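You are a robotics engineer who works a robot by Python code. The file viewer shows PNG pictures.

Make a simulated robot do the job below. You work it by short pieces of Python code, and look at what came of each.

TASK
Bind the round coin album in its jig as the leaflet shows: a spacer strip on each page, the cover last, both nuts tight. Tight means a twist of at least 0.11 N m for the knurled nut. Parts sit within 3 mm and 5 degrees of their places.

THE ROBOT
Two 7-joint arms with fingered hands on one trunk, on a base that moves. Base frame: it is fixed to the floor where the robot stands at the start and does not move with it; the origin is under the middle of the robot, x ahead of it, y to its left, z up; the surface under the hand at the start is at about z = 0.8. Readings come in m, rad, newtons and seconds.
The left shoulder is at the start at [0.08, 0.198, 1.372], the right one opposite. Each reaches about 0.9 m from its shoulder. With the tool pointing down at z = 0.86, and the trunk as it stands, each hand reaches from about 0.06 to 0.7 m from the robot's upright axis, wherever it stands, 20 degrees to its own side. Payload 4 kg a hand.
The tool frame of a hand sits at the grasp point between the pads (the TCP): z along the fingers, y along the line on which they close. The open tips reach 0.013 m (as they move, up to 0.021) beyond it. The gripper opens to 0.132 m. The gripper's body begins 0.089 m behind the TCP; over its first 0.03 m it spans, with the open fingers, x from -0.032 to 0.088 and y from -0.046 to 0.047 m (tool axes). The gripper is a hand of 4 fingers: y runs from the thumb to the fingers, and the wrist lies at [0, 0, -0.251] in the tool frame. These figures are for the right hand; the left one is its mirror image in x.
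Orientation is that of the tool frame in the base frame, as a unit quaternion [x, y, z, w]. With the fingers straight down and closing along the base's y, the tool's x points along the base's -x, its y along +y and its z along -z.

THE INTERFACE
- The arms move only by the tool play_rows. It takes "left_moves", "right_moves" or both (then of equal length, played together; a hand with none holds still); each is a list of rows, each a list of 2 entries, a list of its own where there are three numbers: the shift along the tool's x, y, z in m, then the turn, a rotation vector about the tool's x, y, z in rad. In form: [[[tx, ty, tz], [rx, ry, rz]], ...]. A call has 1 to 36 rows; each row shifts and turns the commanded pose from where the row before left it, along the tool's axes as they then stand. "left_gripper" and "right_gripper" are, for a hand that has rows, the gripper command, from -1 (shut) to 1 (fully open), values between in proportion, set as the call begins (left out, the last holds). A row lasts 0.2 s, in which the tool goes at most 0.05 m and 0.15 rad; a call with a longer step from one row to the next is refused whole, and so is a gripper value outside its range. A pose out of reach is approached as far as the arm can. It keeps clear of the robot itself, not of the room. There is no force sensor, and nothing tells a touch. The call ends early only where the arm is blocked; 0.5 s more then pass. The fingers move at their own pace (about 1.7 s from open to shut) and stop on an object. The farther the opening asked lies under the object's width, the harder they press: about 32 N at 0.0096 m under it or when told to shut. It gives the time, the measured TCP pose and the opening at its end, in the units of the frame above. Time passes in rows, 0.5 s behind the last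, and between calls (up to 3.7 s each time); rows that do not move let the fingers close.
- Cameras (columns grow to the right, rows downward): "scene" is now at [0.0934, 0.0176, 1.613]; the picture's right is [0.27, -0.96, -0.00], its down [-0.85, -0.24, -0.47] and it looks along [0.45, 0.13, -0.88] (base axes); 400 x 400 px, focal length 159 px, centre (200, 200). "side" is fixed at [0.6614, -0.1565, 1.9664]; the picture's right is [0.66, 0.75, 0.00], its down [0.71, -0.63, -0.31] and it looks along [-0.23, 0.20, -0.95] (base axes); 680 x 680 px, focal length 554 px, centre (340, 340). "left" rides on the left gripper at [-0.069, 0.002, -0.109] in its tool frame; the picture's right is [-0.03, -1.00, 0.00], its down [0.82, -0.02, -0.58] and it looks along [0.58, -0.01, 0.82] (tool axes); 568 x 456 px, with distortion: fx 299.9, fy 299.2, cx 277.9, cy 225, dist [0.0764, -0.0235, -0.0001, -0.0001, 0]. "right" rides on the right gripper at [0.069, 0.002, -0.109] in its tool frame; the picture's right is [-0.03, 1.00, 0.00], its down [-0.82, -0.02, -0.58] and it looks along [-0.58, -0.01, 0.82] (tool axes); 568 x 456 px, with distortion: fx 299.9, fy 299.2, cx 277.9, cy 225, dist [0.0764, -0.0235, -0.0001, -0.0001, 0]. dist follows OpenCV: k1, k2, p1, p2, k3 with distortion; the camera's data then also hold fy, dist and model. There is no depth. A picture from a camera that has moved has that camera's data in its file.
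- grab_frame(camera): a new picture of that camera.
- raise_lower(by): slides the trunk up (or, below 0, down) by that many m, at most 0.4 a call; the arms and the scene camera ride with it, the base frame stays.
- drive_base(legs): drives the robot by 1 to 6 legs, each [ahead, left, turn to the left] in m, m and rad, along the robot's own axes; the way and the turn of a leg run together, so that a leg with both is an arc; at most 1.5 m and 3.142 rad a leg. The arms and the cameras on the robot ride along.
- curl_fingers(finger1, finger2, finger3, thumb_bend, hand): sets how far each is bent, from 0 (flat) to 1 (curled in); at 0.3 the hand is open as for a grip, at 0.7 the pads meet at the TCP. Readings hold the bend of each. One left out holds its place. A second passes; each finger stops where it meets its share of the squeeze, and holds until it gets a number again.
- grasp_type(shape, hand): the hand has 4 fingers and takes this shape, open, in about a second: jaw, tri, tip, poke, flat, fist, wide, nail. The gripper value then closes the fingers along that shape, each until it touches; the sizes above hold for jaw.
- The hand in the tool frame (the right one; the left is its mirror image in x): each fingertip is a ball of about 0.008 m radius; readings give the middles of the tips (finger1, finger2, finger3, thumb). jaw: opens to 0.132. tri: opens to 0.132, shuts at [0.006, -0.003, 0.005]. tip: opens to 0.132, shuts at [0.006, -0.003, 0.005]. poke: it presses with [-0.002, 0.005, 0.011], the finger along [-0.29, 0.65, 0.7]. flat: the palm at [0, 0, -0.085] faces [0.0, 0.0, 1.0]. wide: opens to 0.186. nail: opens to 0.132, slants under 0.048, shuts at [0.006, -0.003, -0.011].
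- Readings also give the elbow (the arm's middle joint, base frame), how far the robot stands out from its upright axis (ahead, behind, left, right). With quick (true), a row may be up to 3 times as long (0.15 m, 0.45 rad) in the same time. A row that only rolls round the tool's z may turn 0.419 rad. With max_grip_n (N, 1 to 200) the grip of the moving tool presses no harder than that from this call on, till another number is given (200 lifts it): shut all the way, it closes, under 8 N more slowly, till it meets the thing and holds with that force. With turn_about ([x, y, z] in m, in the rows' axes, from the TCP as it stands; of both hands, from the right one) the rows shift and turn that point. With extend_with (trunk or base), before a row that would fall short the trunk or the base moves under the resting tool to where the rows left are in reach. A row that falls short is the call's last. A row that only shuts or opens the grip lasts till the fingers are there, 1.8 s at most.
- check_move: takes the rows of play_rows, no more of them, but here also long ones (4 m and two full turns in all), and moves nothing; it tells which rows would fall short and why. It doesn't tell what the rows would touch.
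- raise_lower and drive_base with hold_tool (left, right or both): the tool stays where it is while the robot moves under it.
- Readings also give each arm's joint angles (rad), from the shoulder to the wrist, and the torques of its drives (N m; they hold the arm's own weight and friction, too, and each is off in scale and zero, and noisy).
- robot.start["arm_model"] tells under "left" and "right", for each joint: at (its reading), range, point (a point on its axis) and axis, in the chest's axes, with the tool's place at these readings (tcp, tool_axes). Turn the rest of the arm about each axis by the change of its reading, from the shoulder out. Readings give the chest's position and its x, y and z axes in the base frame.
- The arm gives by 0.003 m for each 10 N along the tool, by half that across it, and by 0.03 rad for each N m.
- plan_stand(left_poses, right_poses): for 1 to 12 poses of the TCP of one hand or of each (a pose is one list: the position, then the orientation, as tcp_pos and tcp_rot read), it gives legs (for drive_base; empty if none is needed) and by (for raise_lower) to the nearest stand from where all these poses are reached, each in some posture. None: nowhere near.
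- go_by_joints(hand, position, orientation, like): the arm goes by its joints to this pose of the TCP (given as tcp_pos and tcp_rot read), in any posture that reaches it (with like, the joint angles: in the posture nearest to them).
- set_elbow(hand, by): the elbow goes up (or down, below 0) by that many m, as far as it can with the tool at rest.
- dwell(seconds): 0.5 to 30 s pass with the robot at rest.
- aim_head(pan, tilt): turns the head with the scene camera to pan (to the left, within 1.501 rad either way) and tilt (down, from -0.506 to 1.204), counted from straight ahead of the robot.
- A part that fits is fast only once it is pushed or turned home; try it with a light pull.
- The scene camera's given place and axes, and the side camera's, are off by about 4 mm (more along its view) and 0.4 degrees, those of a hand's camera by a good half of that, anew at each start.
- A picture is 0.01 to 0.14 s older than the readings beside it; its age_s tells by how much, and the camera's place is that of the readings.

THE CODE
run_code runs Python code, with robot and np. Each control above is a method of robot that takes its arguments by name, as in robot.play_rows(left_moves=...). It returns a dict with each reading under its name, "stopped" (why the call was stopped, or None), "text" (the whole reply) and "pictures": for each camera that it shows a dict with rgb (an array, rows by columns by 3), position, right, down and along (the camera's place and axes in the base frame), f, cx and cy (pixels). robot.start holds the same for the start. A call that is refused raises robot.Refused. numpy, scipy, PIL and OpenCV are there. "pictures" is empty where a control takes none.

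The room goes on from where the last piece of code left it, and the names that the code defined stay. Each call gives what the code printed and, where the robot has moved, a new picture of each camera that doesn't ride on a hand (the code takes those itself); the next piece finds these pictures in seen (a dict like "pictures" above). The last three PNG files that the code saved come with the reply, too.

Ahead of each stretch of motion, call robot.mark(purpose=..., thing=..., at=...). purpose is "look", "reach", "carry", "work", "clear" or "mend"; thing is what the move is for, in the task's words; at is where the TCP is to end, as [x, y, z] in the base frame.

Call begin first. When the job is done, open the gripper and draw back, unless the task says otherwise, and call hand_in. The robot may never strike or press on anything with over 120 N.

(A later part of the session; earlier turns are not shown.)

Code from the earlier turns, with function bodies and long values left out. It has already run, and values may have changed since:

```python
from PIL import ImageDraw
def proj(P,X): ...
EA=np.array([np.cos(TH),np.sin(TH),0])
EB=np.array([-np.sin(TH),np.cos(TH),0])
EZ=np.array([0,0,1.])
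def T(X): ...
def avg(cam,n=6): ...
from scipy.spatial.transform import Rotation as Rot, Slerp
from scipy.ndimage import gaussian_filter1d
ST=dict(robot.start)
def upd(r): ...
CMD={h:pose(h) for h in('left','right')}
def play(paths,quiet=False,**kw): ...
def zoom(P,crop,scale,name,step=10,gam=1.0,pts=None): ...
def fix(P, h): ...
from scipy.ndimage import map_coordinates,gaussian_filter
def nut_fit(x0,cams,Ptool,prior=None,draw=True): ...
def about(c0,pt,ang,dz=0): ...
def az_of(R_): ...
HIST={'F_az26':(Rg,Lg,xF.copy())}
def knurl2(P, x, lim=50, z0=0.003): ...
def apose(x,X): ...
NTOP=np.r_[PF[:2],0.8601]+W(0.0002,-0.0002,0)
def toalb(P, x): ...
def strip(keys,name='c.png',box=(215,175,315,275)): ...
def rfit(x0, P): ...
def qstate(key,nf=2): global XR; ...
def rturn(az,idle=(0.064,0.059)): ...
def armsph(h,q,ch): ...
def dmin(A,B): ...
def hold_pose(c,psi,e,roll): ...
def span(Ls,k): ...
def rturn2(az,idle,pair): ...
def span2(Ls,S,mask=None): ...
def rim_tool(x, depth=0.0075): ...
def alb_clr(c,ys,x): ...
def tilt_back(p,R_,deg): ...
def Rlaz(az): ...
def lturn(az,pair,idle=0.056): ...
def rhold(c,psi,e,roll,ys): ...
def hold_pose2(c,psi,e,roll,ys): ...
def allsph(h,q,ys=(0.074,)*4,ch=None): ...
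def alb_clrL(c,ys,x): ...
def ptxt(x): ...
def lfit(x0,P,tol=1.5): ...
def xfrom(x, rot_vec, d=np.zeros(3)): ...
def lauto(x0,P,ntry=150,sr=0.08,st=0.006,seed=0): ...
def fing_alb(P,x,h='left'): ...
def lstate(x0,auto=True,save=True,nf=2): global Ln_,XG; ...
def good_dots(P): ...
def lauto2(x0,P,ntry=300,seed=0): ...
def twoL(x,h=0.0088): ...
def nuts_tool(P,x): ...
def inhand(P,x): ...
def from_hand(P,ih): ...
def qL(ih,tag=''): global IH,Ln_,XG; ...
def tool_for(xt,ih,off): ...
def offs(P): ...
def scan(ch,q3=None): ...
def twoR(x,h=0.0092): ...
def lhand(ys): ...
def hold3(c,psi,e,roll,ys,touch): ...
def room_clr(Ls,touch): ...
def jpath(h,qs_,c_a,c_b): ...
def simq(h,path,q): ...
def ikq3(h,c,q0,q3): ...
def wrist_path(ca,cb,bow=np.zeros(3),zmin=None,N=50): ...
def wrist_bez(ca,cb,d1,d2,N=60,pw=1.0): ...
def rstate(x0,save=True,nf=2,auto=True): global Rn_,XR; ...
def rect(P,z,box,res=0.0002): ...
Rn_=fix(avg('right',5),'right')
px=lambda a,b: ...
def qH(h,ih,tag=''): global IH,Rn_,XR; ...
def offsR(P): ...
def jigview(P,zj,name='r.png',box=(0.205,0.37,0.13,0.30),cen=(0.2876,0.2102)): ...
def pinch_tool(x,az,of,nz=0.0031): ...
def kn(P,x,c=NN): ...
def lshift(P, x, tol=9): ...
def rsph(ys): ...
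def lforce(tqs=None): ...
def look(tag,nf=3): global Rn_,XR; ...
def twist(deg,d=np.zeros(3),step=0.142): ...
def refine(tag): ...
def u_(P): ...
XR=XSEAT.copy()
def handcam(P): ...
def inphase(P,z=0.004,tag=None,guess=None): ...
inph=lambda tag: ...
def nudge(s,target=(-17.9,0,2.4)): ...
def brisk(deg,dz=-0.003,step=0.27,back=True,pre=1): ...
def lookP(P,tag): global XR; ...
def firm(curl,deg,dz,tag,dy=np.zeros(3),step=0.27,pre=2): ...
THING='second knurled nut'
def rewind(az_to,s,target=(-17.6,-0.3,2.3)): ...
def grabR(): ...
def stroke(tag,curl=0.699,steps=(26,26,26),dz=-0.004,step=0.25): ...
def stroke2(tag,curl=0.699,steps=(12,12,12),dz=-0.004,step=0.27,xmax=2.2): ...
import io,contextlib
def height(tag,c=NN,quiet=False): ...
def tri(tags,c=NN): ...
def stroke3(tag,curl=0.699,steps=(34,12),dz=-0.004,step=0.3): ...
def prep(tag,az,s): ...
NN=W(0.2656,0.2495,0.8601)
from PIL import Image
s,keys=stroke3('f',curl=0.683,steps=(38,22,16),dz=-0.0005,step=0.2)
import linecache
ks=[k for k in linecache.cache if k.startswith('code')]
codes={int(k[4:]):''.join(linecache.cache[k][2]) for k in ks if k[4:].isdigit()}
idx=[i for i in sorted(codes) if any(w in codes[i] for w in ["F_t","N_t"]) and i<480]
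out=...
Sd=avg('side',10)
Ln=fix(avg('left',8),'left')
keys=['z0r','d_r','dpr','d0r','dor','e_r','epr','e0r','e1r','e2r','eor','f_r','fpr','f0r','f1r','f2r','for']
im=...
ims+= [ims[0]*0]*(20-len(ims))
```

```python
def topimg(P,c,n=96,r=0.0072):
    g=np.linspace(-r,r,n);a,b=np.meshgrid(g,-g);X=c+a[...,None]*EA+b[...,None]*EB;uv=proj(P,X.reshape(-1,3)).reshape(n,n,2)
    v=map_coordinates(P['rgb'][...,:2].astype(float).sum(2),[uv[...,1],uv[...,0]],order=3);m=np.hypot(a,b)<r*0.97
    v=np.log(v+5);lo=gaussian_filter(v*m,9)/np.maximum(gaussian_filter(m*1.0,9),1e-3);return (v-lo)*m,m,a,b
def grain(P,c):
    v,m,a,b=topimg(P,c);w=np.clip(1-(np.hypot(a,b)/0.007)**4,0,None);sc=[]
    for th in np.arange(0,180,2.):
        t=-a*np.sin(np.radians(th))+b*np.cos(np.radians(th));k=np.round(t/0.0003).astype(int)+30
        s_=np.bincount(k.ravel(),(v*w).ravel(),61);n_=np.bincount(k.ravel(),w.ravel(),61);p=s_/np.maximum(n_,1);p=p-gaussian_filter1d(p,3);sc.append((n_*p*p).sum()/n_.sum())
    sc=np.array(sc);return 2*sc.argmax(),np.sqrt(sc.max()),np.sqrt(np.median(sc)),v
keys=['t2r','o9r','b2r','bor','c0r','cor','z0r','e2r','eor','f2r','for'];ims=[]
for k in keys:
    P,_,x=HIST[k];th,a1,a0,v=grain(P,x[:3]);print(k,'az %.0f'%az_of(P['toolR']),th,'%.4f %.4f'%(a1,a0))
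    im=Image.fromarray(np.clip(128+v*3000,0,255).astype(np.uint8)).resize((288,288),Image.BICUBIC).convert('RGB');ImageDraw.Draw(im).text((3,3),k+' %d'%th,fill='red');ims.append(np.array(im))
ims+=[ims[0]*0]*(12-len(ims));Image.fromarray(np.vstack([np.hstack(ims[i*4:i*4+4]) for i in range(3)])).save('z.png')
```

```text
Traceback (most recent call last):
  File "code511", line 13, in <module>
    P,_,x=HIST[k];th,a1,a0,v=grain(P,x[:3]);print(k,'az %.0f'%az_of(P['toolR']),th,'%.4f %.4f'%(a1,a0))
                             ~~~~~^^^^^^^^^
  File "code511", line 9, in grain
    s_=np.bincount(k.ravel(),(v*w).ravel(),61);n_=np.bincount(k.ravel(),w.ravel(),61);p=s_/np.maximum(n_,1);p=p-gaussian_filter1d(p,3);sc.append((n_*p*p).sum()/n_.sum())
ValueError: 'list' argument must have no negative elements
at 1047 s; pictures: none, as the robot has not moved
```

```python
def grain(P,c):
    v,m,a,b=topimg(P,c);w=np.clip(1-(np.hypot(a,b)/0.007)**4,0,None);sc=[]
    for th in np.arange(0,180,2.):
        t=-a*np.sin(np.radians(th))+b*np.cos(np.radians(th));k=np.round(t/0.0003).astype(int)+40
        s_=np.bincount(k.ravel(),(v*w).ravel(),81);n_=np.bincount(k.ravel(),w.ravel(),81);p=s_/np.maximum(n_,1);p=p-gaussian_filter1d(p,3);sc.append((n_*p*p).sum()/n_.sum())
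    sc=np.array(sc);return 2*sc.argmax(),np.sqrt(sc.max()),np.sqrt(np.median(sc)),v
ims=[]
for k in keys:
    P,_,x=HIST[k];th,a1,a0,v=grain(P,x[:3]);print(k,'az %.0f'%az_of(P['toolR']),th,'%.4f %.4f'%(a1,a0))
    im=Image.fromarray(np.clip(128+v*3000,0,255).astype(np.uint8)).resize((288,288),Image.BICUBIC).convert('RGB');ImageDraw.Draw(im).text((3,3),k+' %d'%th,fill='red');ims.append(np.array(im))
ims+=[ims[0]*0]*(12-len(ims));Image.fromarray(np.vstack([np.hstack(ims[i*4:i*4+4]) for i in range(3)])).save('z.png')
```

```text
t2r az 81 82 0.0130 0.0050
o9r az 78 162 0.0066 0.0035
b2r az 72 78 0.0608 0.0091
bor az 70 162 0.0066 0.0038
c0r az 77 108 0.0206 0.0077
cor az 76 168 0.0063 0.0034
z0r az 76 162 0.0080 0.0034
e2r az 72 48 0.0243 0.0047
eor az 74 168 0.0052 0.0034
f2r az 78 76 0.0087 0.0045
for az 78 160 0.0077 0.0035
at 1047 s; pictures: z.png
```

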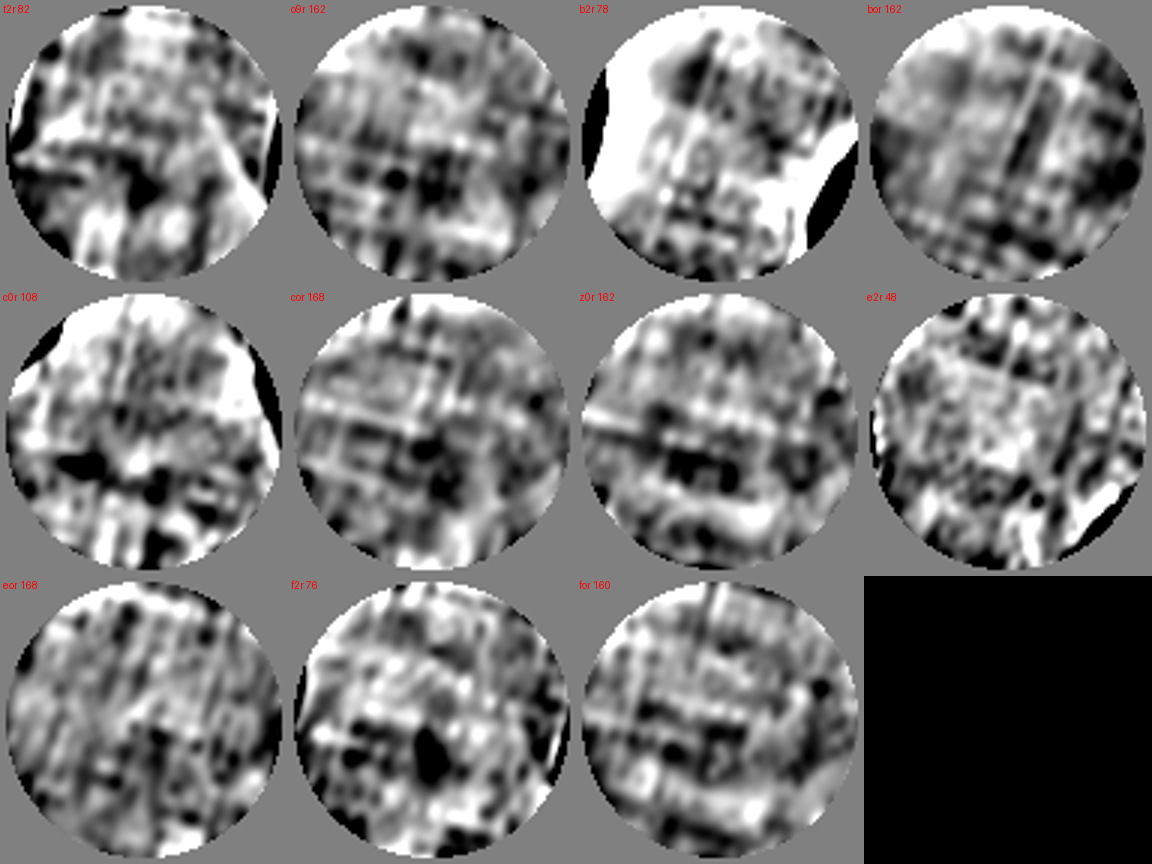

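```python
allk=[k for k in list(HIST.keys()) if not k.endswith('r') and not k.endswith('h') and k[:2] not in('F_','N_','tw') and k!='n0']
print(allk)
def side(P,c,lim=45):
    a_,v=knurl2(P,np.r_[c,0,0],lim=lim);m=a_[len(a_)//2];w=np.clip(1-((a_-m)/(lim-5))**2,0,None);return a_,v,w
FAR={}
for k in allk:
    P=HIST[k][0]
    with contextlib.redirect_stdout(io.StringIO()): x=nut_fit(np.r_[NTOP,0,0],[P],P,draw=False)
    u=x[:3]-P['position'];u/=np.linalg.norm(u);d=x[:3]-NTOP;d-=u*(d@u);c=NTOP+d
    a_,v,w=side(P,c);FAR[k]=(a_,v,w,np.linalg.norm(d));cc=(w*v*np.exp(-1j*np.radians(24*a_))).sum()/w.sum()
    print(k,'az %.0f view %.0f shift %.2f phase %.1f amp %.3f'%(az_of(P['toolR']),a_[len(a_)//2],1000*np.linalg.norm(d),-np.degrees(np.angle(cc))/24%15,2*abs(cc)),np.round(proj(P,c)))
good=[k for k in allk if FAR[k][3]<0.0006]
for N in range(12,61,1):
    cs=np.array([(FAR[k][2]*FAR[k][1]*np.exp(-1j*np.radians(N*FAR[k][0]))).sum()/FAR[k][2].sum() for k in good]);print(N,'%.4f/%.4f'%(2*abs(cs.mean()),2*abs(cs).mean()),end='  ')
```

```text
['p0', 'p0b', 'o0', 'p1', 't1', 't2', 't3', 'o4', 'o5', 'p5', 'o6', 'p7', 't8', 'o8', 'p9', 't9', 'o9', 'a_', 'ap', 'a0', 'ao', 'b_', 'bp', 'b0', 'b1', 'b2', 'bo', 'c_', 'cp', 'c0', 'co', 'z0', 'd_', 'dp', 'd0', 'do', 'e_', 'ep', 'e0', 'e1', 'e2', 'eo', 'f_', 'fp', 'f0', 'f1', 'f2', 'fo']
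p0 az 156 view 162 shift 0.17 phase 8.8 amp 0.084 [304. 296.]
p0b az 156 view 162 shift 0.20 phase 8.6 amp 0.100 [305. 297.]
o0 az 156 view 161 shift 0.14 phase 9.2 amp 0.054 [304. 301.]
p1 az 156 view 161 shift 0.16 phase 8.4 amp 0.084 [304. 296.]
t1 az 119 view 136 shift 0.00 phase 1.8 amp 0.008 [347. 272.]
t2 az 81 view 107 shift 0.29 phase 8.2 amp 0.115 [364. 230.]
t3 az 45 view 72 shift 1.34 phase 0.8 amp 0.021 [328. 166.]
o4 az 139 view 150 shift 0.25 phase 7.3 amp 0.075 [326. 288.]
o5 az 139 view 150 shift 0.30 phase 7.2 amp 0.105 [327. 290.]
p5 az 139 view 150 shift 0.47 phase 3.8 amp 0.032 [324. 284.]
o6 az 139 view 150 shift 0.30 phase 7.1 amp 0.101 [327. 290.]
p7 az 139 view 150 shift 0.33 phase 5.2 amp 0.031 [324. 283.]
t8 az 102 view 123 shift 0.39 phase 9.3 amp 0.093 [359. 257.]
o8 az 102 view 124 shift 0.29 phase 9.9 amp 0.120 [363. 256.]
p9 az 102 view 123 shift 0.30 phase 8.0 amp 0.178 [357. 251.]
t9 az 78 view 103 shift 0.41 phase 7.3 amp 0.116 [363. 228.]
o9 az 78 view 103 shift 0.44 phase 9.3 amp 0.091 [364. 226.]
a_ az 152 view 158 shift 0.25 phase 8.2 amp 0.081 [308. 298.]
ap az 152 view 159 shift 0.22 phase 8.8 amp 0.087 [310. 293.]
a0 az 127 view 142 shift 0.45 phase 2.3 amp 0.006 [340. 291.]
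ao az 127 view 142 shift 0.36 phase 13.8 amp 0.013 [340. 284.]
b_ az 108 view 128 shift 0.92 phase 8.9 amp 0.005 [354. 264.]
bp az 108 view 129 shift 0.82 phase 12.1 amp 0.030 [357. 260.]
b0 az 96 view 119 shift 0.46 phase 7.5 amp 0.176 [361. 249.]
b1 az 84 view 109 shift 0.58 phase 7.3 amp 0.109 [365. 233.]
b2 az 72 view 99 shift 0.59 phase 7.0 amp 0.110 [364. 217.]
bo az 70 view 95 shift 0.56 phase 7.4 amp 0.070 [359. 219.]
c_ az 112 view 130 shift 0.00 phase 8.7 amp 0.016 [348. 266.]
cp az 112 view 132 shift 1.78 phase 4.0 amp 0.035 [353. 263.]
c0 az 77 view 102 shift 0.39 phase 8.3 amp 0.124 [362. 237.]
co az 76 view 102 shift 0.39 phase 8.9 amp 0.112 [363. 227.]
z0 az 76 view 102 shift 0.45 phase 8.3 amp 0.130 [364. 225.]
d_ az 106 view 128 shift 1.26 phase 3.4 amp 0.013 [362. 263.]
dp az 106 view 127 shift 1.08 phase 12.6 amp 0.051 [355. 260.]
d0 az 95 view 117 shift 0.34 phase 8.8 amp 0.061 [360. 260.]
do az 95 view 118 shift 0.52 phase 11.8 amp 0.167 [363. 249.]
e_ az 153 view 160 shift 0.38 phase 8.5 amp 0.060 [311. 300.]
ep az 153 view 160 shift 0.30 phase 8.6 amp 0.112 [311. 297.]
e0 az 116 view 134 shift 2.57 phase 1.9 amp 0.016 [347. 264.]
e1 az 94 view 118 shift 0.62 phase 7.2 amp 0.167 [363. 245.]
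e2 az 72 view 99 shift 0.33 phase 7.2 amp 0.112 [365. 209.]
eo az 74 view 102 shift 0.46 phase 7.1 amp 0.108 [369. 216.]
f_ az 154 view 160 shift 0.26 phase 8.5 amp 0.079 [309. 298.]
fp az 154 view 161 shift 0.24 phase 8.2 amp 0.083 [308. 297.]
f0 az 116 view 134 shift 3.04 phase 3.6 amp 0.011 [347. 264.]
f1 az 94 view 117 shift 0.50 phase 7.8 amp 0.164 [363. 246.]
f2 az 78 view 103 shift 0.34 phase 7.5 amp 0.125 [363. 225.]
fo az 78 view 103 shift 0.39 phase 8.6 amp 0.110 [365. 226.]
12 0.0016/0.0170  13 0.0033/0.0181  14 0.0046/0.0206  15 0.0080/0.0238  16 0.0122/0.0276  17 0.0135/0.0328  18 0.0106/0.0398  19 0.0051/0.0485  20 0.0067/0.0591  21 0.0253/0.0713  22 0.0507/0.0824  23 0.0728/0.0900  24 0.0812/0.0923  25 0.0721/0.0890  26 0.0522/0.0808  27 0.0345/0.0690  28 0.0271/0.0556  29 0.0226/0.0433  30 0.0153/0.0334  31 0.0077/0.0245  32 0.0046/0.0173  33 0.0052/0.0128  34 0.0046/0.0110  35 0.0029/0.0102  36 0.0019/0.0096  37 0.0026/0.0090  38 0.0034/0.0090  39 0.0039/0.0094  40 0.0046/0.0106  41 0.0048/0.0122  42 0.0051/0.0139  43 0.0076/0.0156  44 0.0111/0.0172  45 0.0127/0.0181  46 0.0112/0.0179  47 0.0071/0.0168  48 0.0025/0.0150  49 0.0034/0.0130  50 0.0056/0.0109  51 0.0058/0.0090  52 0.0044/0.0074  53 0.0024/0.0062  54 0.0006/0.0054  55 0.0007/0.0047  56 0.0013/0.0041  57 0.0013/0.0034  58 0.0010/0.0030  59 0.0007/0.0027  60 0.0005/0.0026
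at 1047 s; pictures: none, as the robot has not moved
```

```python
NEAR={}
for k in allk:
    P=HIST[k][0]
    with contextlib.redirect_stdout(io.StringIO()): x=nut_fit(np.r_[NN,0,0],[P],P,draw=False)
    u=x[:3]-P['position'];u/=np.linalg.norm(u);d=x[:3]-NN;d-=u*(d@u);c=NN+d
    a_,v,w=side(P,c,55);NEAR[k]=(a_,v,w,c);o=''
    for N in(24,48):
        cc=(w*v*np.exp(-1j*np.radians(N*a_))).sum()/w.sum();ph=-np.degrees(np.angle(cc))/N%(360/N);o+=' | N%d album %.1f hand %.1f amp %.3f'%(N,ph,(ph-az_of(P['toolR']))%(360/N),2*abs(cc))
    print('%4s az %.0f shift %.2f'%(k,az_of(P['toolR']),1000*np.linalg.norm(d)),o)
def unwrap(P,c,a0=20,a1=210):
    a_=np.arange(a0,a1,1/7.);an=np.radians(a_);zz=np.linspace(0.0008,0.0105,22)
    X=c+0.00885*(np.cos(an)[None,:,None]*EA+np.sin(an)[None,:,None]*EB)-zz[:,None,None]*EZ;uv=proj(P,X)
    v=np.log(np.clip(map_coordinates(P['rgb'][...,:2].astype(float).sum(2),[uv[...,1],uv[...,0]],order=3),0,None)+5);v=v-gaussian_filter1d(v,45,axis=1)
    az=np.degrees(np.arctan2((P['position']-c)@EB,(P['position']-c)@EA))%360;v[:,np.abs(a_-az)>62]=0
    return np.clip(128+v*800,0,255).astype(np.uint8)
rows=[]
for k in allk:
    im=Image.fromarray(unwrap(HIST[k][0],NEAR[k][3])).convert('RGB');d=ImageDraw.Draw(im);d.text((2,4),k,fill='yellow')
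    for t in range(30,210,15): d.line([((t-20)*7,0),((t-20)*7,3)],fill='red')
    rows.append(np.array(im))
Image.fromarray(np.vstack(rows)).save('z.png')
```

```text
p0 az 156 shift 0.19  | N24 album 8.6 hand 2.3 amp 0.034 | N48 album 3.3 hand 4.5 amp 0.002
 p0b az 156 shift 0.20  | N24 album 8.2 hand 1.9 amp 0.030 | N48 album 1.1 hand 2.3 amp 0.001
  o0 az 156 shift 0.16  | N24 album 8.4 hand 2.1 amp 0.027 | N48 album 2.0 hand 3.2 amp 0.002
  p1 az 156 shift 0.15  | N24 album 6.7 hand 0.5 amp 0.025 | N48 album 7.0 hand 0.7 amp 0.007
  t1 az 119 shift 0.58  | N24 album 0.1 hand 1.6 amp 0.039 | N48 album 0.3 hand 1.7 amp 0.006
  t2 az 81 shift 0.29  | N24 album 7.9 hand 2.1 amp 0.053 | N48 album 6.0 hand 0.3 amp 0.011
  t3 az 45 shift 0.31  | N24 album 6.1 hand 5.6 amp 0.035 | N48 album 2.7 hand 2.2 amp 0.008
  o4 az 139 shift 0.11  | N24 album 12.2 hand 8.5 amp 0.046 | N48 album 6.0 hand 2.3 amp 0.004
  o5 az 139 shift 0.19  | N24 album 12.4 hand 8.7 amp 0.033 | N48 album 7.1 hand 3.4 amp 0.008
  p5 az 139 shift 0.24  | N24 album 6.0 hand 2.5 amp 0.032 | N48 album 6.0 hand 2.4 amp 0.008
  o6 az 139 shift 0.16  | N24 album 6.4 hand 2.8 amp 0.028 | N48 album 7.3 hand 3.6 amp 0.002
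  p7 az 139 shift 0.25  | N24 album 6.4 hand 2.8 amp 0.032 | N48 album 6.4 hand 2.8 amp 0.007
  t8 az 102 shift 0.15  | N24 album 6.9 hand 10.2 amp 0.059 | N48 album 5.3 hand 1.1 amp 0.006
  o8 az 102 shift 0.30  | N24 album 5.3 hand 8.5 amp 0.040 | N48 album 4.1 hand 7.3 amp 0.004
  p9 az 102 shift 0.17  | N24 album 5.9 hand 9.3 amp 0.055 | N48 album 3.3 hand 6.8 amp 0.002
  t9 az 78 shift 0.15  | N24 album 11.2 hand 8.5 amp 0.059 | N48 album 3.1 hand 0.4 amp 0.003
  o9 az 78 shift 0.23  | N24 album 12.3 hand 9.6 amp 0.036 | N48 album 3.6 hand 0.9 amp 0.002
  a_ az 152 shift 0.29  | N24 album 11.1 hand 9.2 amp 0.025 | N48 album 2.6 hand 0.7 amp 0.002
  ap az 152 shift 0.25  | N24 album 5.3 hand 3.2 amp 0.032 | N48 album 6.4 hand 4.3 amp 0.002
  a0 az 127 shift 0.45  | N24 album 5.0 hand 12.8 amp 0.051 | N48 album 4.3 hand 4.6 amp 0.003
  ao az 127 shift 0.31  | N24 album 3.4 hand 11.3 amp 0.034 | N48 album 4.3 hand 4.6 amp 0.003
  b_ az 108 shift 0.37  | N24 album 5.7 hand 2.5 amp 0.036 | N48 album 4.5 hand 1.2 amp 0.004
  bp az 108 shift 0.27  | N24 album 4.4 hand 1.1 amp 0.044 | N48 album 5.0 hand 1.7 amp 0.006
  b0 az 96 shift 0.13  | N24 album 0.9 hand 9.5 amp 0.057 | N48 album 6.2 hand 7.3 amp 0.003
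  b1 az 84 shift 0.44  | N24 album 3.5 hand 9.5 amp 0.064 | N48 album 1.6 hand 0.1 amp 0.006
  b2 az 72 shift 0.32  | N24 album 7.2 hand 10.0 amp 0.063 | N48 album 5.8 hand 1.2 amp 0.004
  bo az 70 shift 0.14  | N24 album 6.9 hand 11.8 amp 0.041 | N48 album 3.6 hand 0.9 amp 0.003
  c_ az 112 shift 0.33  | N24 album 6.9 hand 14.7 amp 0.036 | N48 album 6.9 hand 7.2 amp 0.004
  cp az 112 shift 0.34  | N24 album 9.6 hand 2.1 amp 0.051 | N48 album 0.2 hand 0.2 amp 0.002
  c0 az 77 shift 0.33  | N24 album 5.6 hand 3.1 amp 0.026 | N48 album 7.2 hand 4.8 amp 0.004
  co az 76 shift 0.23  | N24 album 4.5 hand 3.4 amp 0.049 | N48 album 3.5 hand 2.4 amp 0.005
  z0 az 76 shift 0.31  | N24 album 4.4 hand 3.4 amp 0.044 | N48 album 3.4 hand 2.4 amp 0.002
  d_ az 106 shift 0.32  | N24 album 4.8 hand 3.9 amp 0.046 | N48 album 4.1 hand 3.2 amp 0.004
  dp az 106 shift 0.37  | N24 album 3.5 hand 2.6 amp 0.036 | N48 album 2.6 hand 1.7 amp 0.005
  d0 az 95 shift 0.18  | N24 album 8.7 hand 3.6 amp 0.030 | N48 album 7.4 hand 2.3 amp 0.009
  do az 95 shift 0.26  | N24 album 9.2 hand 4.4 amp 0.051 | N48 album 5.6 hand 0.8 amp 0.001
  e_ az 153 shift 0.42  | N24 album 7.0 hand 4.0 amp 0.030 | N48 album 2.1 hand 6.6 amp 0.003
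  ep az 153 shift 0.42  | N24 album 3.9 hand 0.6 amp 0.028 | N48 album 3.9 hand 0.6 amp 0.004
  e0 az 116 shift 0.17  | N24 album 9.5 hand 13.8 amp 0.034 | N48 album 2.1 hand 6.4 amp 0.003
  e1 az 94 shift 0.39  | N24 album 6.4 hand 2.6 amp 0.051 | N48 album 5.2 hand 1.3 amp 0.003
  e2 az 72 shift 0.34  | N24 album 12.5 hand 0.9 amp 0.053 | N48 album 0.1 hand 3.5 amp 0.006
  eo az 74 shift 0.04  | N24 album 14.2 hand 0.4 amp 0.038 | N48 album 6.9 hand 0.7 amp 0.004
  f_ az 154 shift 0.23  | N24 album 12.7 hand 8.9 amp 0.028 | N48 album 6.5 hand 2.6 amp 0.000
  fp az 154 shift 0.33  | N24 album 7.8 hand 3.7 amp 0.036 | N48 album 1.1 hand 4.6 amp 0.001
  f0 az 116 shift 0.51  | N24 album 12.5 hand 1.4 amp 0.034 | N48 album 5.6 hand 1.9 amp 0.003
  f1 az 94 shift 0.32  | N24 album 8.3 hand 4.3 amp 0.047 | N48 album 7.0 hand 2.9 amp 0.008
  f2 az 78 shift 0.16  | N24 album 4.8 hand 2.2 amp 0.039 | N48 album 4.9 hand 2.3 amp 0.004
  fo az 78 shift 0.24  | N24 album 4.7 hand 2.1 amp 0.042 | N48 album 0.7 hand 5.6 amp 0.002
at 1047 s; pictures: z.png
```

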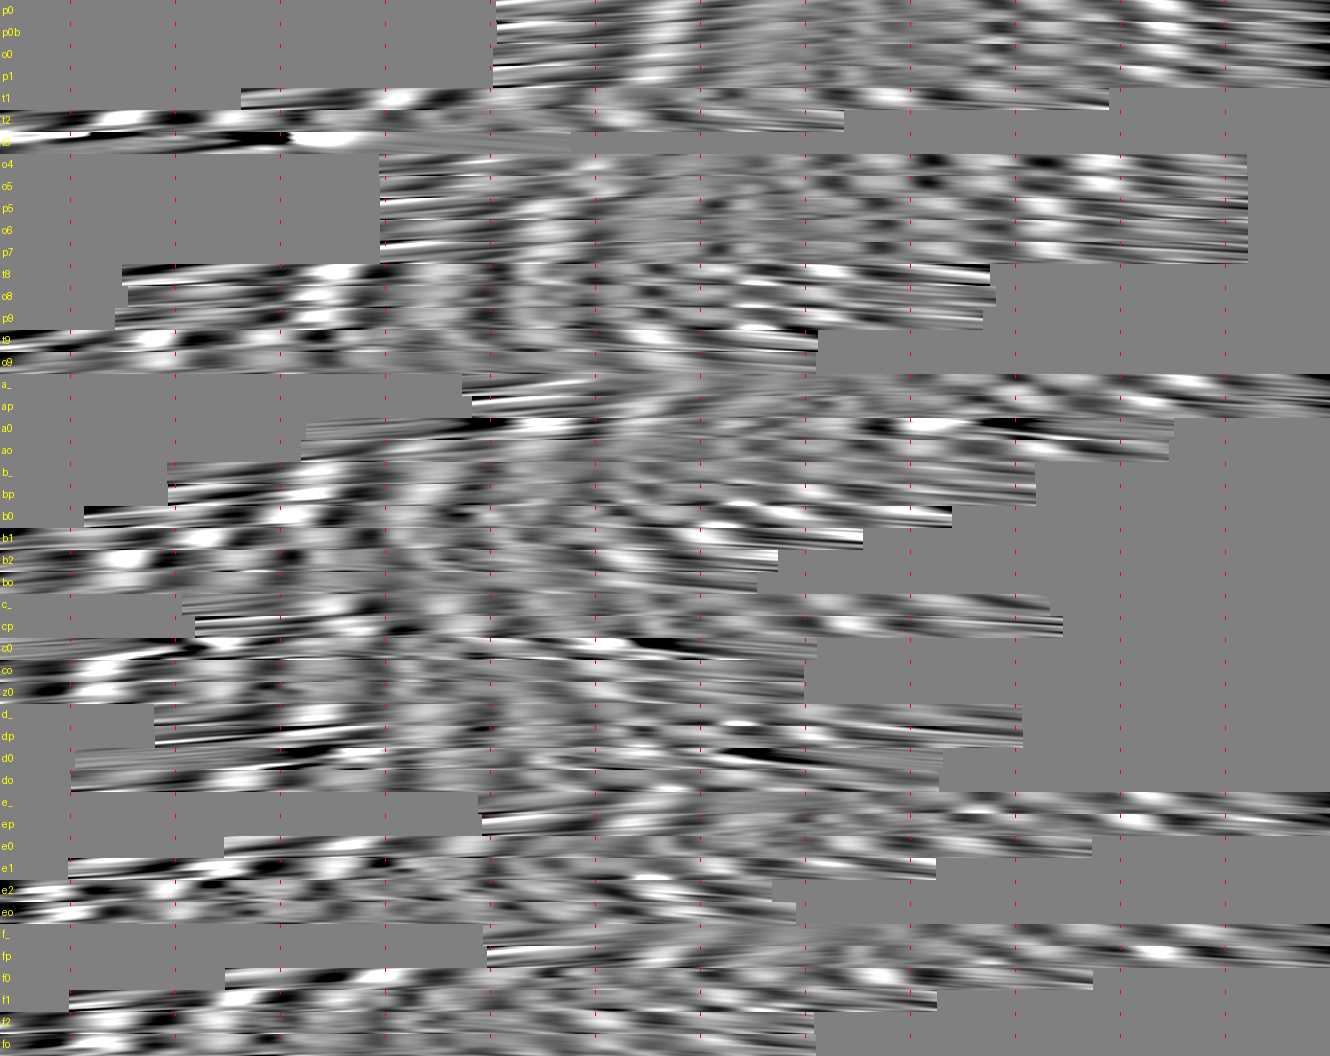

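```python
for k in list(HIST.keys()):
    if k[:2] not in('F_','N_'): continue
    P,L_,x=HIST[k];o=''
    for Q in(P,L_):
        try:
            a_,v,w=side(Q,np.array(x[:3]),45);cc=(w*v*np.exp(-1j*np.radians(24*a_))).sum()/w.sum();ph=-np.degrees(np.angle(cc))/24%15
            o+=' | table %4.1f hand %4.1f amp %.3f'%(ph,(ph-az_of(P['toolR']))%15,2*abs(cc))
        except Exception as e: o+=' | -'
    print('%9s az %5.1f'%(k,az_of(P['toolR'])),np.round(1000*(np.array(x[:3])-P['toolp'])@P['toolR'],1),'z %.2f'%(1000*x[2]),o)
```

```text
.4   3.4] z 859.91  | table 11.4 hand  4.3 amp 0.035 | table  1.8 hand  9.7 amp 0.065
     F_5a az 344.7 [-18.4  -0.3   4.2] z 860.22  | table  4.5 hand  4.8 amp 0.052 | table 10.9 hand 11.2 amp 0.028
     F_5b az 276.4 [-25.5   1.4   1.8] z 860.28  | table 11.8 hand  5.4 amp 0.137 | table  4.2 hand 12.8 amp 0.006
     F_t0 az 345.1 [-16.5  -0.   14.2] z 859.97  | table  3.2 hand  3.1 amp 0.038 | table  6.1 hand  6.0 amp 0.007
     F_t1 az 345.1 [-16.4   2.3  13. ] z 859.87  | table  3.4 hand  3.3 amp 0.055 | table  9.2 hand  9.1 amp 0.045
     F_t2 az 337.5 [-16.1   1.2  12.9] z 859.88  | table  3.9 hand 11.4 amp 0.062 | table  9.4 hand  1.9 amp 0.049
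     F_t3 az 337.3 [-16.2   0.   12.2] z 859.90  | table  3.9 hand 11.5 amp 0.048 | table  8.8 hand  1.4 amp 0.069
     F_t4 az 329.6 [-16.4  -0.6  11.7] z 859.99  | table  8.9 hand  9.3 amp 0.031 | table  8.8 hand  9.2 amp 0.049
     F_t5 az 318.6 [-16.8  -2.6  10.4] z 860.02  | table  1.4 hand 12.9 amp 0.069 | table  5.9 hand  2.3 amp 0.044
     F_t6 az 317.8 [-16.9   0.2  29.4] z 859.88  | table  3.8 hand  1.0 amp 0.020 | table  6.4 hand  3.6 amp 0.043
      N_0 az 345.8 [18.4  2.   4.7] z 862.45  | table 10.4 hand  9.6 amp 0.065 | table  1.5 hand  0.7 amp 0.040
     N_1a az 194.9 [15.3  4.6 -0.8] z 862.45  | table  5.3 hand  5.4 amp 0.030 | table  0.7 hand  0.8 amp 0.017
     N_1b az  35.2 [15.8  1.4  6.2] z 861.38  | table 10.1 hand  4.9 amp 0.021 | table  2.7 hand 12.5 amp 0.001
     N_2s az 351.2 [16.5 -1.   4.6] z 861.85  | table  6.9 hand  0.6 amp 0.052 | table 13.5 hand  7.3 amp 0.008
     N_2g az 350.9 [18.3  0.9  2.8] z 861.84  | table  6.2 hand  0.4 amp 0.085 | table 14.0 hand  8.2 amp 0.024
     N_2a az 190.7 [11.5  1.5  3.6] z 861.38  | table  7.3 hand 11.6 amp 0.038 | table  3.4 hand  7.8 amp 0.025
     N_2r az 190.8 [12.7  2.5  2.9] z 862.16  | table  7.8 hand 12.0 amp 0.037 | table  7.0 hand 11.1 amp 0.014
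     N_3s az 352.6 [-16.8  -0.2   2.8] z 861.54  | table  0.9 hand  8.3 amp 0.087 | table  8.4 hand  0.8 amp 0.013
     N_3g az 352.4 [-17.    0.1   3.7] z 861.58  | table  1.0 hand  8.6 amp 0.095 | table  9.1 hand  1.7 amp 0.032
     N_3a az 189.6 [-19.5   1.5   3.1] z 861.34  | table  2.5 hand  7.9 amp 0.035 | table  4.5 hand  9.8 amp 0.026
     N_3b az  24.7 [-17.9   0.6   4.2] z 859.50  | table  6.7 hand 12.0 amp 0.058 | table  2.6 hand  7.9 amp 0.024
     N_4s az 354.7 [-17.6  -1.1   3.3] z 861.02  | table  1.0 hand  6.3 amp 0.097 | table  7.4 hand 12.8 amp 0.017
     N_4g az 354.4 [-17.8  -1.    3.2] z 861.12  | table  1.2 hand  6.8 amp 0.098 | table  7.5 hand 13.1 amp 0.028
     N_4a az 188.8 [-17.3   0.1   2.9] z 860.73  | table  7.6 hand 13.9 amp 0.041 | table  8.7 hand 15.0 amp 0.031
     N_4b az  19.3 [-19.    0.8   4.2] z 858.49  | table  3.3 hand 14.0 amp 0.039 | table  2.3 hand 13.0 amp 0.033
     N_5s az 349.6 [-15.4  -0.1   3.7] z 860.46  | table 12.9 hand  8.3 amp 0.106 | table  4.5 hand 14.9 amp 0.028
     N_t0 az 349.5 [-17.4  -0.2  14.3] z 860.34  | table 13.7 hand  9.2 amp 0.106 | table  4.8 hand  0.3 amp 0.026
     N_t1 az 337.0 [-14.5  -5.4   7.8] z 860.18  | table 14.9 hand  7.9 amp 0.086 | table  3.9 hand 11.8 amp 0.015
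     N_t2 az 338.3 [-16.1  -2.8  16.3] z 860.08  | table  9.6 hand  1.3 amp 0.043 | table  1.6 hand  8.3 amp 0.018
     N_t3 az 338.3 [-17.    0.   15.7] z 860.18  | table  9.2 hand  1.0 amp 0.050 | table  1.5 hand  8.2 amp 0.022
     N_t4 az 338.7 [-17.   -0.8  12.1] z 860.15  | table  8.9 hand  0.2 amp 0.056 | table  0.6 hand  6.9 amp 0.018
     N_t5 az 340.4 [-16.2  -1.4  11.7] z 860.23  | table  8.3 hand 12.9 amp 0.078 | table 14.3 hand  3.9 amp 0.026
     N_t6 az 340.4 [-16.1  -0.8  13. ] z 860.21  | table  6.3 hand 10.9 amp 0.022 | table 13.6 hand  3.2 amp 0.025
     N_t7 az 340.4 [-16.   -1.1  13. ] z 860.16  | table  5.4 hand 10.0 amp 0.049 | table 12.6 hand  2.2 amp 0.025
     N_t8 az 317.8 [-17.2  -0.7  12.6] z 860.28  | table 12.3 hand  9.5 amp 0.116 | table  0.5 hand 12.8 amp 0.015
     N_t9 az 235.7 [-19.8  -0.9   6.6] z 859.29  | table  0.9 hand  5.2 amp 0.069 | table 10.3 hand 14.6 amp 0.022
    N_t10 az 213.3 [-17.7  -0.5   5.8] z 860.37  | table  6.0 hand  2.7 amp 0.018 | table  4.3 hand  1.0 amp 0.011
    N_t11 az 205.7 [-18.4  -0.5   6.3] z 860.18  | table 14.6 hand  3.9 amp 0.022 | table  2.2 hand  6.5 amp 0.013
    N_t12 az 183.6 [-18.   -0.9   5.8] z 859.96  | table 10.6 hand  7.0 amp 0.015 | table 10.7 hand  7.1 amp 0.004
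    N_t13 az 183.5 [-17.6  -0.5   6.3] z 860.29  | table  9.6 hand  6.2 amp 0.022 | table 14.1 hand 10.6 amp 0.004
    N_t14 az 172.0 [-17.   -0.9   4.1] z 860.18  | table 14.4 hand  7.4 amp 0.028 | table  0.4 hand  8.4 amp 0.019
     N_u0 az 351.0 [-16.8  -0.1  22.3] z 860.12  | table  0.9 hand 10.0 amp 0.102 | table  7.2 hand  1.3 amp 0.033
     N_u1 az 351.0 [-16.8   0.   13.9] z 860.20  | table 14.5 hand  8.5 amp 0.092 | table  8.6 hand  2.6 amp 0.026
     N_u2 az 351.8 [-16.7   0.3  11.7] z 860.24  | table 14.6 hand  7.9 amp 0.093 | table  7.3 hand  0.5 amp 0.027
     N_u3 az 351.9 [-16.6  -0.1  13.9] z 860.16  | table 14.2 hand  7.2 amp 0.095 | table  7.9 hand  1.0 amp 0.036
     N_u4 az 351.9 [-16.9  -0.2  11.1] z 860.17  | table  0.1 hand  8.1 amp 0.081 | table  7.5 hand  0.5 amp 0.038
     N_u5 az 352.0 [-17.   -0.3  12.8] z 860.29  | table  0.0 hand  8.0 amp 0.082 | table  7.3 hand  0.3 amp 0.019
     N_u6 az 352.4 [-16.4   0.4  11.9] z 859.55  | table 13.0 hand  5.6 amp 0.043 | table  3.4 hand 11.0 amp 0.019
     N_u7 az 352.7 [-16.7  -1.3  12.6] z 860.12  | table  0.1 hand  7.4 amp 0.085 | table  7.8 hand  0.1 amp 0.023
     N_u8 az 342.5 [-16.2  -2.2  12.7] z 860.22  | table  7.2 hand  9.6 amp 0.086 | table 13.3 hand  0.8 amp 0.024
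     N_u9 az 320.5 [-15.5   0.6  11.4] z 860.24  | table  8.9 hand  3.4 amp 0.148 | table 14.9 hand  9.4 amp 0.032
    N_u10 az 309.3 [-14.8  -2.2  12.5] z 860.20  | table  3.1 hand  8.7 amp 0.159 | table  8.9 hand 14.6 amp 0.007
    N_u11 az 298.8 [-14.5  -1.9  12.5] z 860.08  | table 10.8 hand 12.0 amp 0.153 | table 13.4 hand 14.6 amp 0.016
    N_u12 az 277.1 [-14.8   2.2   8. ] z 859.99  | table  7.4 hand  0.3 amp 0.136 | table  6.6 hand 14.5 amp 0.029
    N_u13 az 247.2 [-14.3  -0.8  12.3] z 860.16  | table 14.7 hand  7.4 amp 0.064 | table 14.7 hand  7.5 amp 0.007
    N_u14 az 207.1 [-14.3   0.1  13. ] z 859.70  | table  2.1 hand  5.0 amp 0.016 | table  1.5 hand  4.3 amp 0.008
    N_u15 az 167.5 [-16.7   1.8  10.8] z 862.78  | table 14.0 hand 11.5 amp 0.007 | table  5.2 hand  2.7 amp 0.002
     N_v0 az 351.9 [-16.7  -0.1  21.9] z 860.23  | table 11.3 hand  4.3 amp 0.067 | table  2.9 hand 10.9 amp 0.018
     N_v1 az 352.0 [-17.4   0.2  10.2] z 860.18  | table 11.4 hand  4.5 amp 0.081 | table  2.7 hand 10.7 amp 0.021
     N_v2 az 351.7 [-17.4   0.1  12.2] z 860.34  | table 11.1 hand  4.4 amp 0.076 | table  2.4 hand 10.8 amp 0.020
     N_v3 az 352.2 [-16.6   0.1  11.3] z 860.14  | table 11.2 hand  4.0 amp 0.087 | table  4.4 hand 12.2 amp 0.023
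     N_v4 az 352.5 [-16.3  -2.9  11.6] z 860.35  | table 12.2 hand  4.8 amp 0.098 | table  3.3 hand 10.8 amp 0.023
     N_v5 az 342.8 [-16.7  -3.1  10.8] z 860.39  | table  6.0 hand  8.3 amp 0.104 | table 11.6 hand 13.8 amp 0.031
     N_v6 az 333.6 [-16.2  -2.3   9.9] z 860.33  | table 10.6 hand  7.1 amp 0.038 | table 13.2 hand  9.6 amp 0.025
     N_v7 az 328.4 [-15.9  -0.9   1.1] z 860.72  | table  4.1 hand  5.7 amp 0.043 | table  8.9 hand 10.5 amp 0.014
     N_v8 az 331.9 [ -9.3  11.2 -29.6] z 861.51  | table 13.1 hand 11.3 amp 0.066 | table  3.6 hand  1.8 amp 0.004
     N_w0 az 353.7 [-18.1  -0.6   6.6] z 860.15  | table  9.6 hand  0.9 amp 0.082 | table  1.6 hand  7.9 amp 0.021
    N_w0b az 353.6 [-18.5  -0.6   6.8] z 860.20  | table  9.5 hand  0.9 amp 0.075 | table  9.5 hand  0.9 amp 0.075
     N_w1 az 353.9 [-18.6   0.    5. ] z 860.20  | table  9.5 hand  0.6 amp 0.054 | table  9.5 hand  0.6 amp 0.054
     N_w2 az 319.7 [-15.6  -6.    6.8] z 860.20  | table  0.4 hand 10.7 amp 0.011 | table  0.4 hand 10.7 amp 0.011
at 1047 s; pictures: none, as the robot has not moved
```

```python
def ph2(P,c=NN,tag=None):
    global XR
    x,n=rfit(XR,P);XR=x;Pg=toalb(P,x);nut=1000*(apose(x,c)-P['toolp'])@P['toolR'];Ra=Rot.from_rotvec(x[:3]).as_matrix()
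    with contextlib.redirect_stdout(io.StringIO()): y=nut_fit(np.r_[c,0,0],[Pg],Pg,draw=False)
    u=y[:3]-Pg['position'];u/=np.linalg.norm(u);d=y[:3]-c;d-=u*(d@u);a_,v,w=side(Pg,c+d,55);cc=(w*v*np.exp(-1j*np.radians(24*a_))).sum()/w.sum();ph=-np.degrees(np.angle(cc))/24%15;az=az_of(Pg['toolR'])
    if tag: HIST[tag]=(Pg,Pg,np.r_[c+d,0,0])
    print('%5s az %.1f nut %s turn %.1f n %s | album %.1f hand %.1f amp %.3f shift %.2f'%(tag,az,np.round(nut,1),np.degrees(np.arctan2((Ra@EA)@EB,(Ra@EA)@EA)),np.round(1000*T(Ra@EZ)[:2]),ph,(ph-az)%15,2*abs(cc),1000*np.linalg.norm(d)),np.round(ST['right_joint torques'],2)[4:],np.round(1000*np.array(ST['right_fingertips'])[1:3],1).tolist())
    return ph
rewind(107.6,s,(-17.6,0.6,2.6));s=look('g_',4);ph2(Rn_,tag='g_')
```

```text
== g_ t 1048.7 dots 11 az 107.6 nut [-17.3   0.8   2.1] turn 0.6 normal [1. 2.] centre [-1.   0.4 -2.3] | knurl album 6.7 hand 4.1 (0.029)
   tq [ 0.69 13.8  12.28  6.35  0.05 -0.18  0.02] err [ 1.3 -1.2 -2.5] tips [[-18.1, 20.0, 4.5], [-18.6, -18.9, 5.1]] left J5 0.57
   g_ az 107.6 nut [-17.3   0.8   2.1] turn 0.6 n [1. 2.] | album 5.1 hand 2.5 amp 0.037 shift 0.19 [ 0.05 -0.18  0.02] [[-18.1, 20.0, 4.5], [-18.6, -18.9, 5.1]]
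at 1049 s; pictures: scene, side
```

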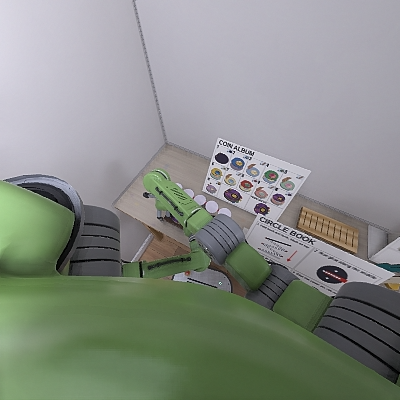

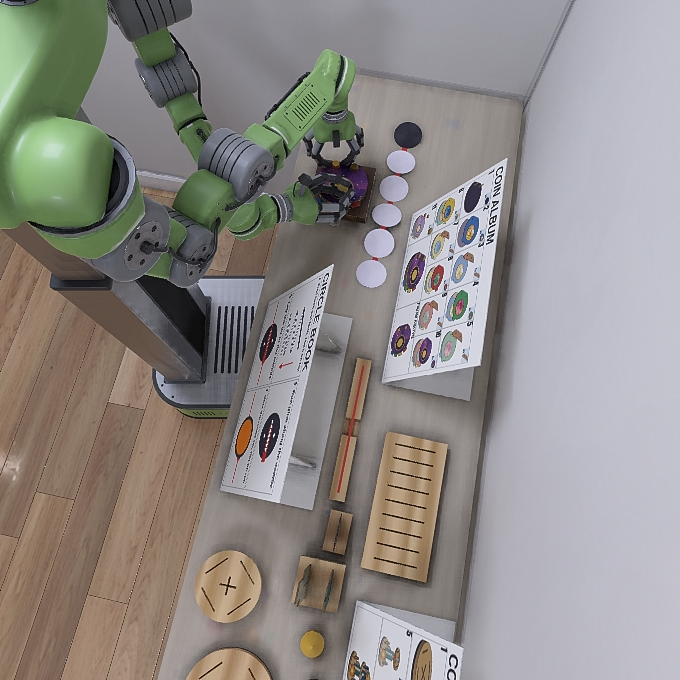

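```python
robot.mark(purpose='work',thing=THING,at=[float(v) for v in CMD['right'][0]])
r=upd(robot.curl_fingers(finger2=0.683,finger3=0.683,hand='right'));ph2(fix(avg('right',3),'right'),tag='gp')
for k in range(5):
    c0=CMD['right'];axc=c0[0]+c0[1]@np.array([-0.0179,0,0.005])
    r=play({'right':[about(c0,axc,np.radians(4),0)]},quiet=True);assert not r['stopped']
    ph2(fix(avg('right',3),'right'),tag='g%d'%k)
    tq_=ST['right_joint torques']
    if np.hypot(tq_[4]-0.15,tq_[5])>1.2: print('side load');break
```

```text
gp az 107.5 nut [-15.    0.8   3.7] turn 0.7 n [-2.  4.] | album 6.0 hand 3.5 amp 0.042 shift 0.20 [ 0.83  0.99 -0.04] [[-18.6, 15.1, 6.1], [-18.0, -13.9, 5.8]]
   g0 az 104.1 nut [-14.4   1.    3. ] turn 0.7 n [2. 2.] | album 5.8 hand 6.7 amp 0.047 shift 0.31 [0.85 1.12 0.  ] [[-18.6, 15.1, 6.1], [-18.0, -13.9, 5.8]]
side load
at 1053 s; pictures: scene, side
```

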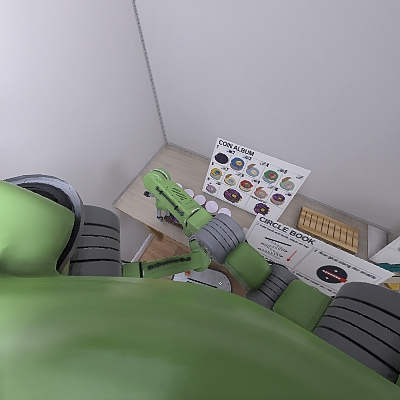

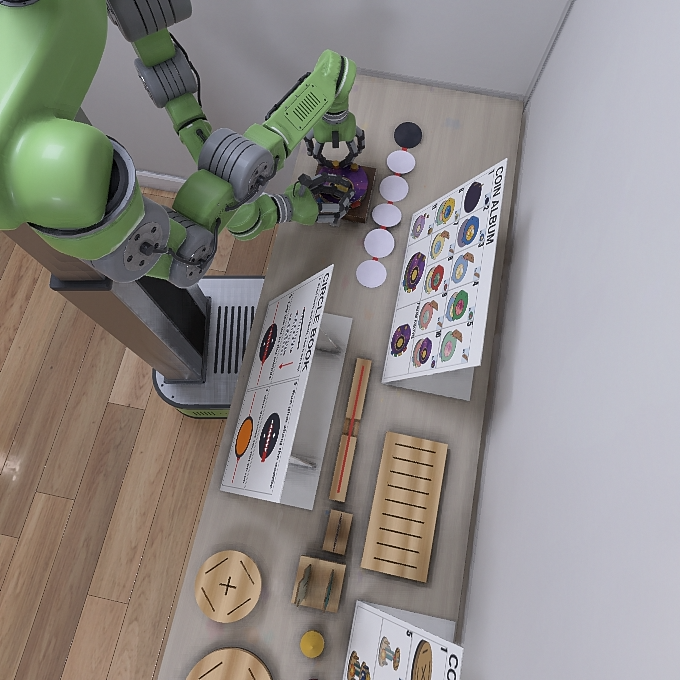

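```python
for k in range(1,6):
    c0=CMD['right']
    if k==1: c0=(c0[0]+c0[1]@np.array([0.0016,0.0004,0]),c0[1])
    axc=c0[0]+c0[1]@np.array([-0.0179,0,0.005])
    r=play({'right':[about(c0,axc,np.radians(4),0)]},quiet=True);assert not r['stopped']
    ph2(fix(avg('right',3),'right'),tag='g%d'%k)
    tq_=ST['right_joint torques']
    if np.hypot(tq_[4]-0.15,tq_[5])>1.7: print('side load');break
```

```text
g1 az 100.0 nut [-21.6   1.1   3.9] turn 0.6 n [ 3. -0.] | album 10.3 hand 0.3 amp 0.043 shift 0.62 [ 0.44  0.17 -0.01] [[-18.6, 15.1, 6.1], [-18.0, -13.9, 5.8]]
   g2 az 95.0 nut [-23.6   1.    2.9] turn 1.5 n [5. 2.] | album 2.0 hand 12.0 amp 0.054 shift 0.21 [-0.61 -1.56  0.04] [[-18.4, 14.1, 5.7], [-17.8, -12.9, 6.2]]
side load
at 1060 s; pictures: scene, side
```

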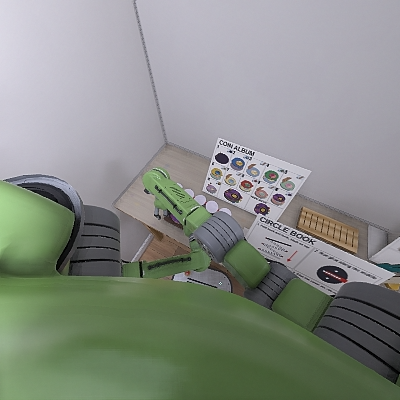

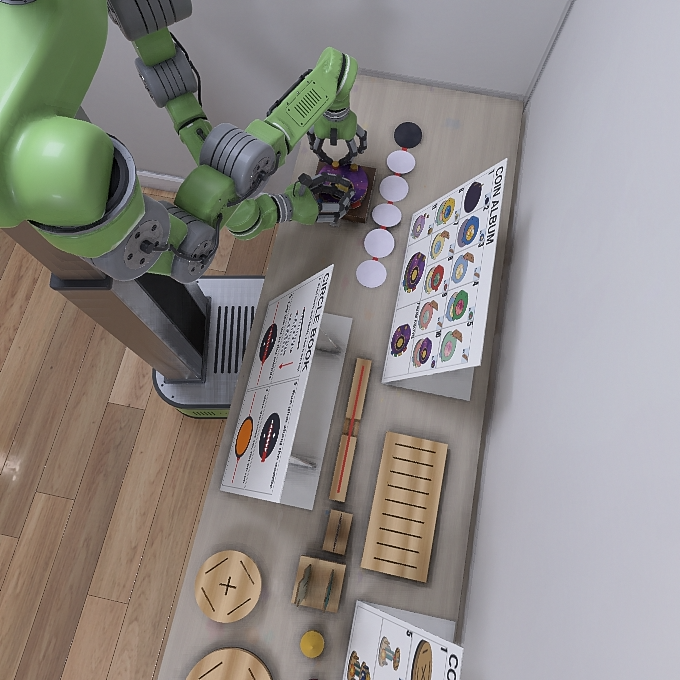

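```python
r=upd(robot.curl_fingers(finger2=0.635,finger3=0.635,hand='right'));s=look('go',4);ph2(Rn_,tag='go')
keys=['g_','gp','g0','g1','g2','go']
strip(keys)
```

```text
== go t 1064.6 dots 10 az 93.8 nut [-20.1  -0.3   1.9] turn 2.7 normal [3. 3.] centre [-0.1 -0.2 -1.6] | knurl album 1.7 hand 12.9 (0.032)
   tq [ 1.13 13.97 10.92  5.83 -0.01 -0.2   0.  ] err [ 1.3 -2.9 -3.4] tips [[-18.7, 18.9, 5.4], [-17.5, -20.1, 4.4]] left J5 0.54
   go az 93.8 nut [-20.1  -0.3   1.9] turn 2.7 n [3. 3.] | album 15.0 hand 11.2 amp 0.035 shift 0.20 [-0.01 -0.2   0.  ] [[-18.7, 18.9, 5.4], [-17.5, -20.1, 4.4]]
at 1066 s; pictures: scene, side, c.png
```

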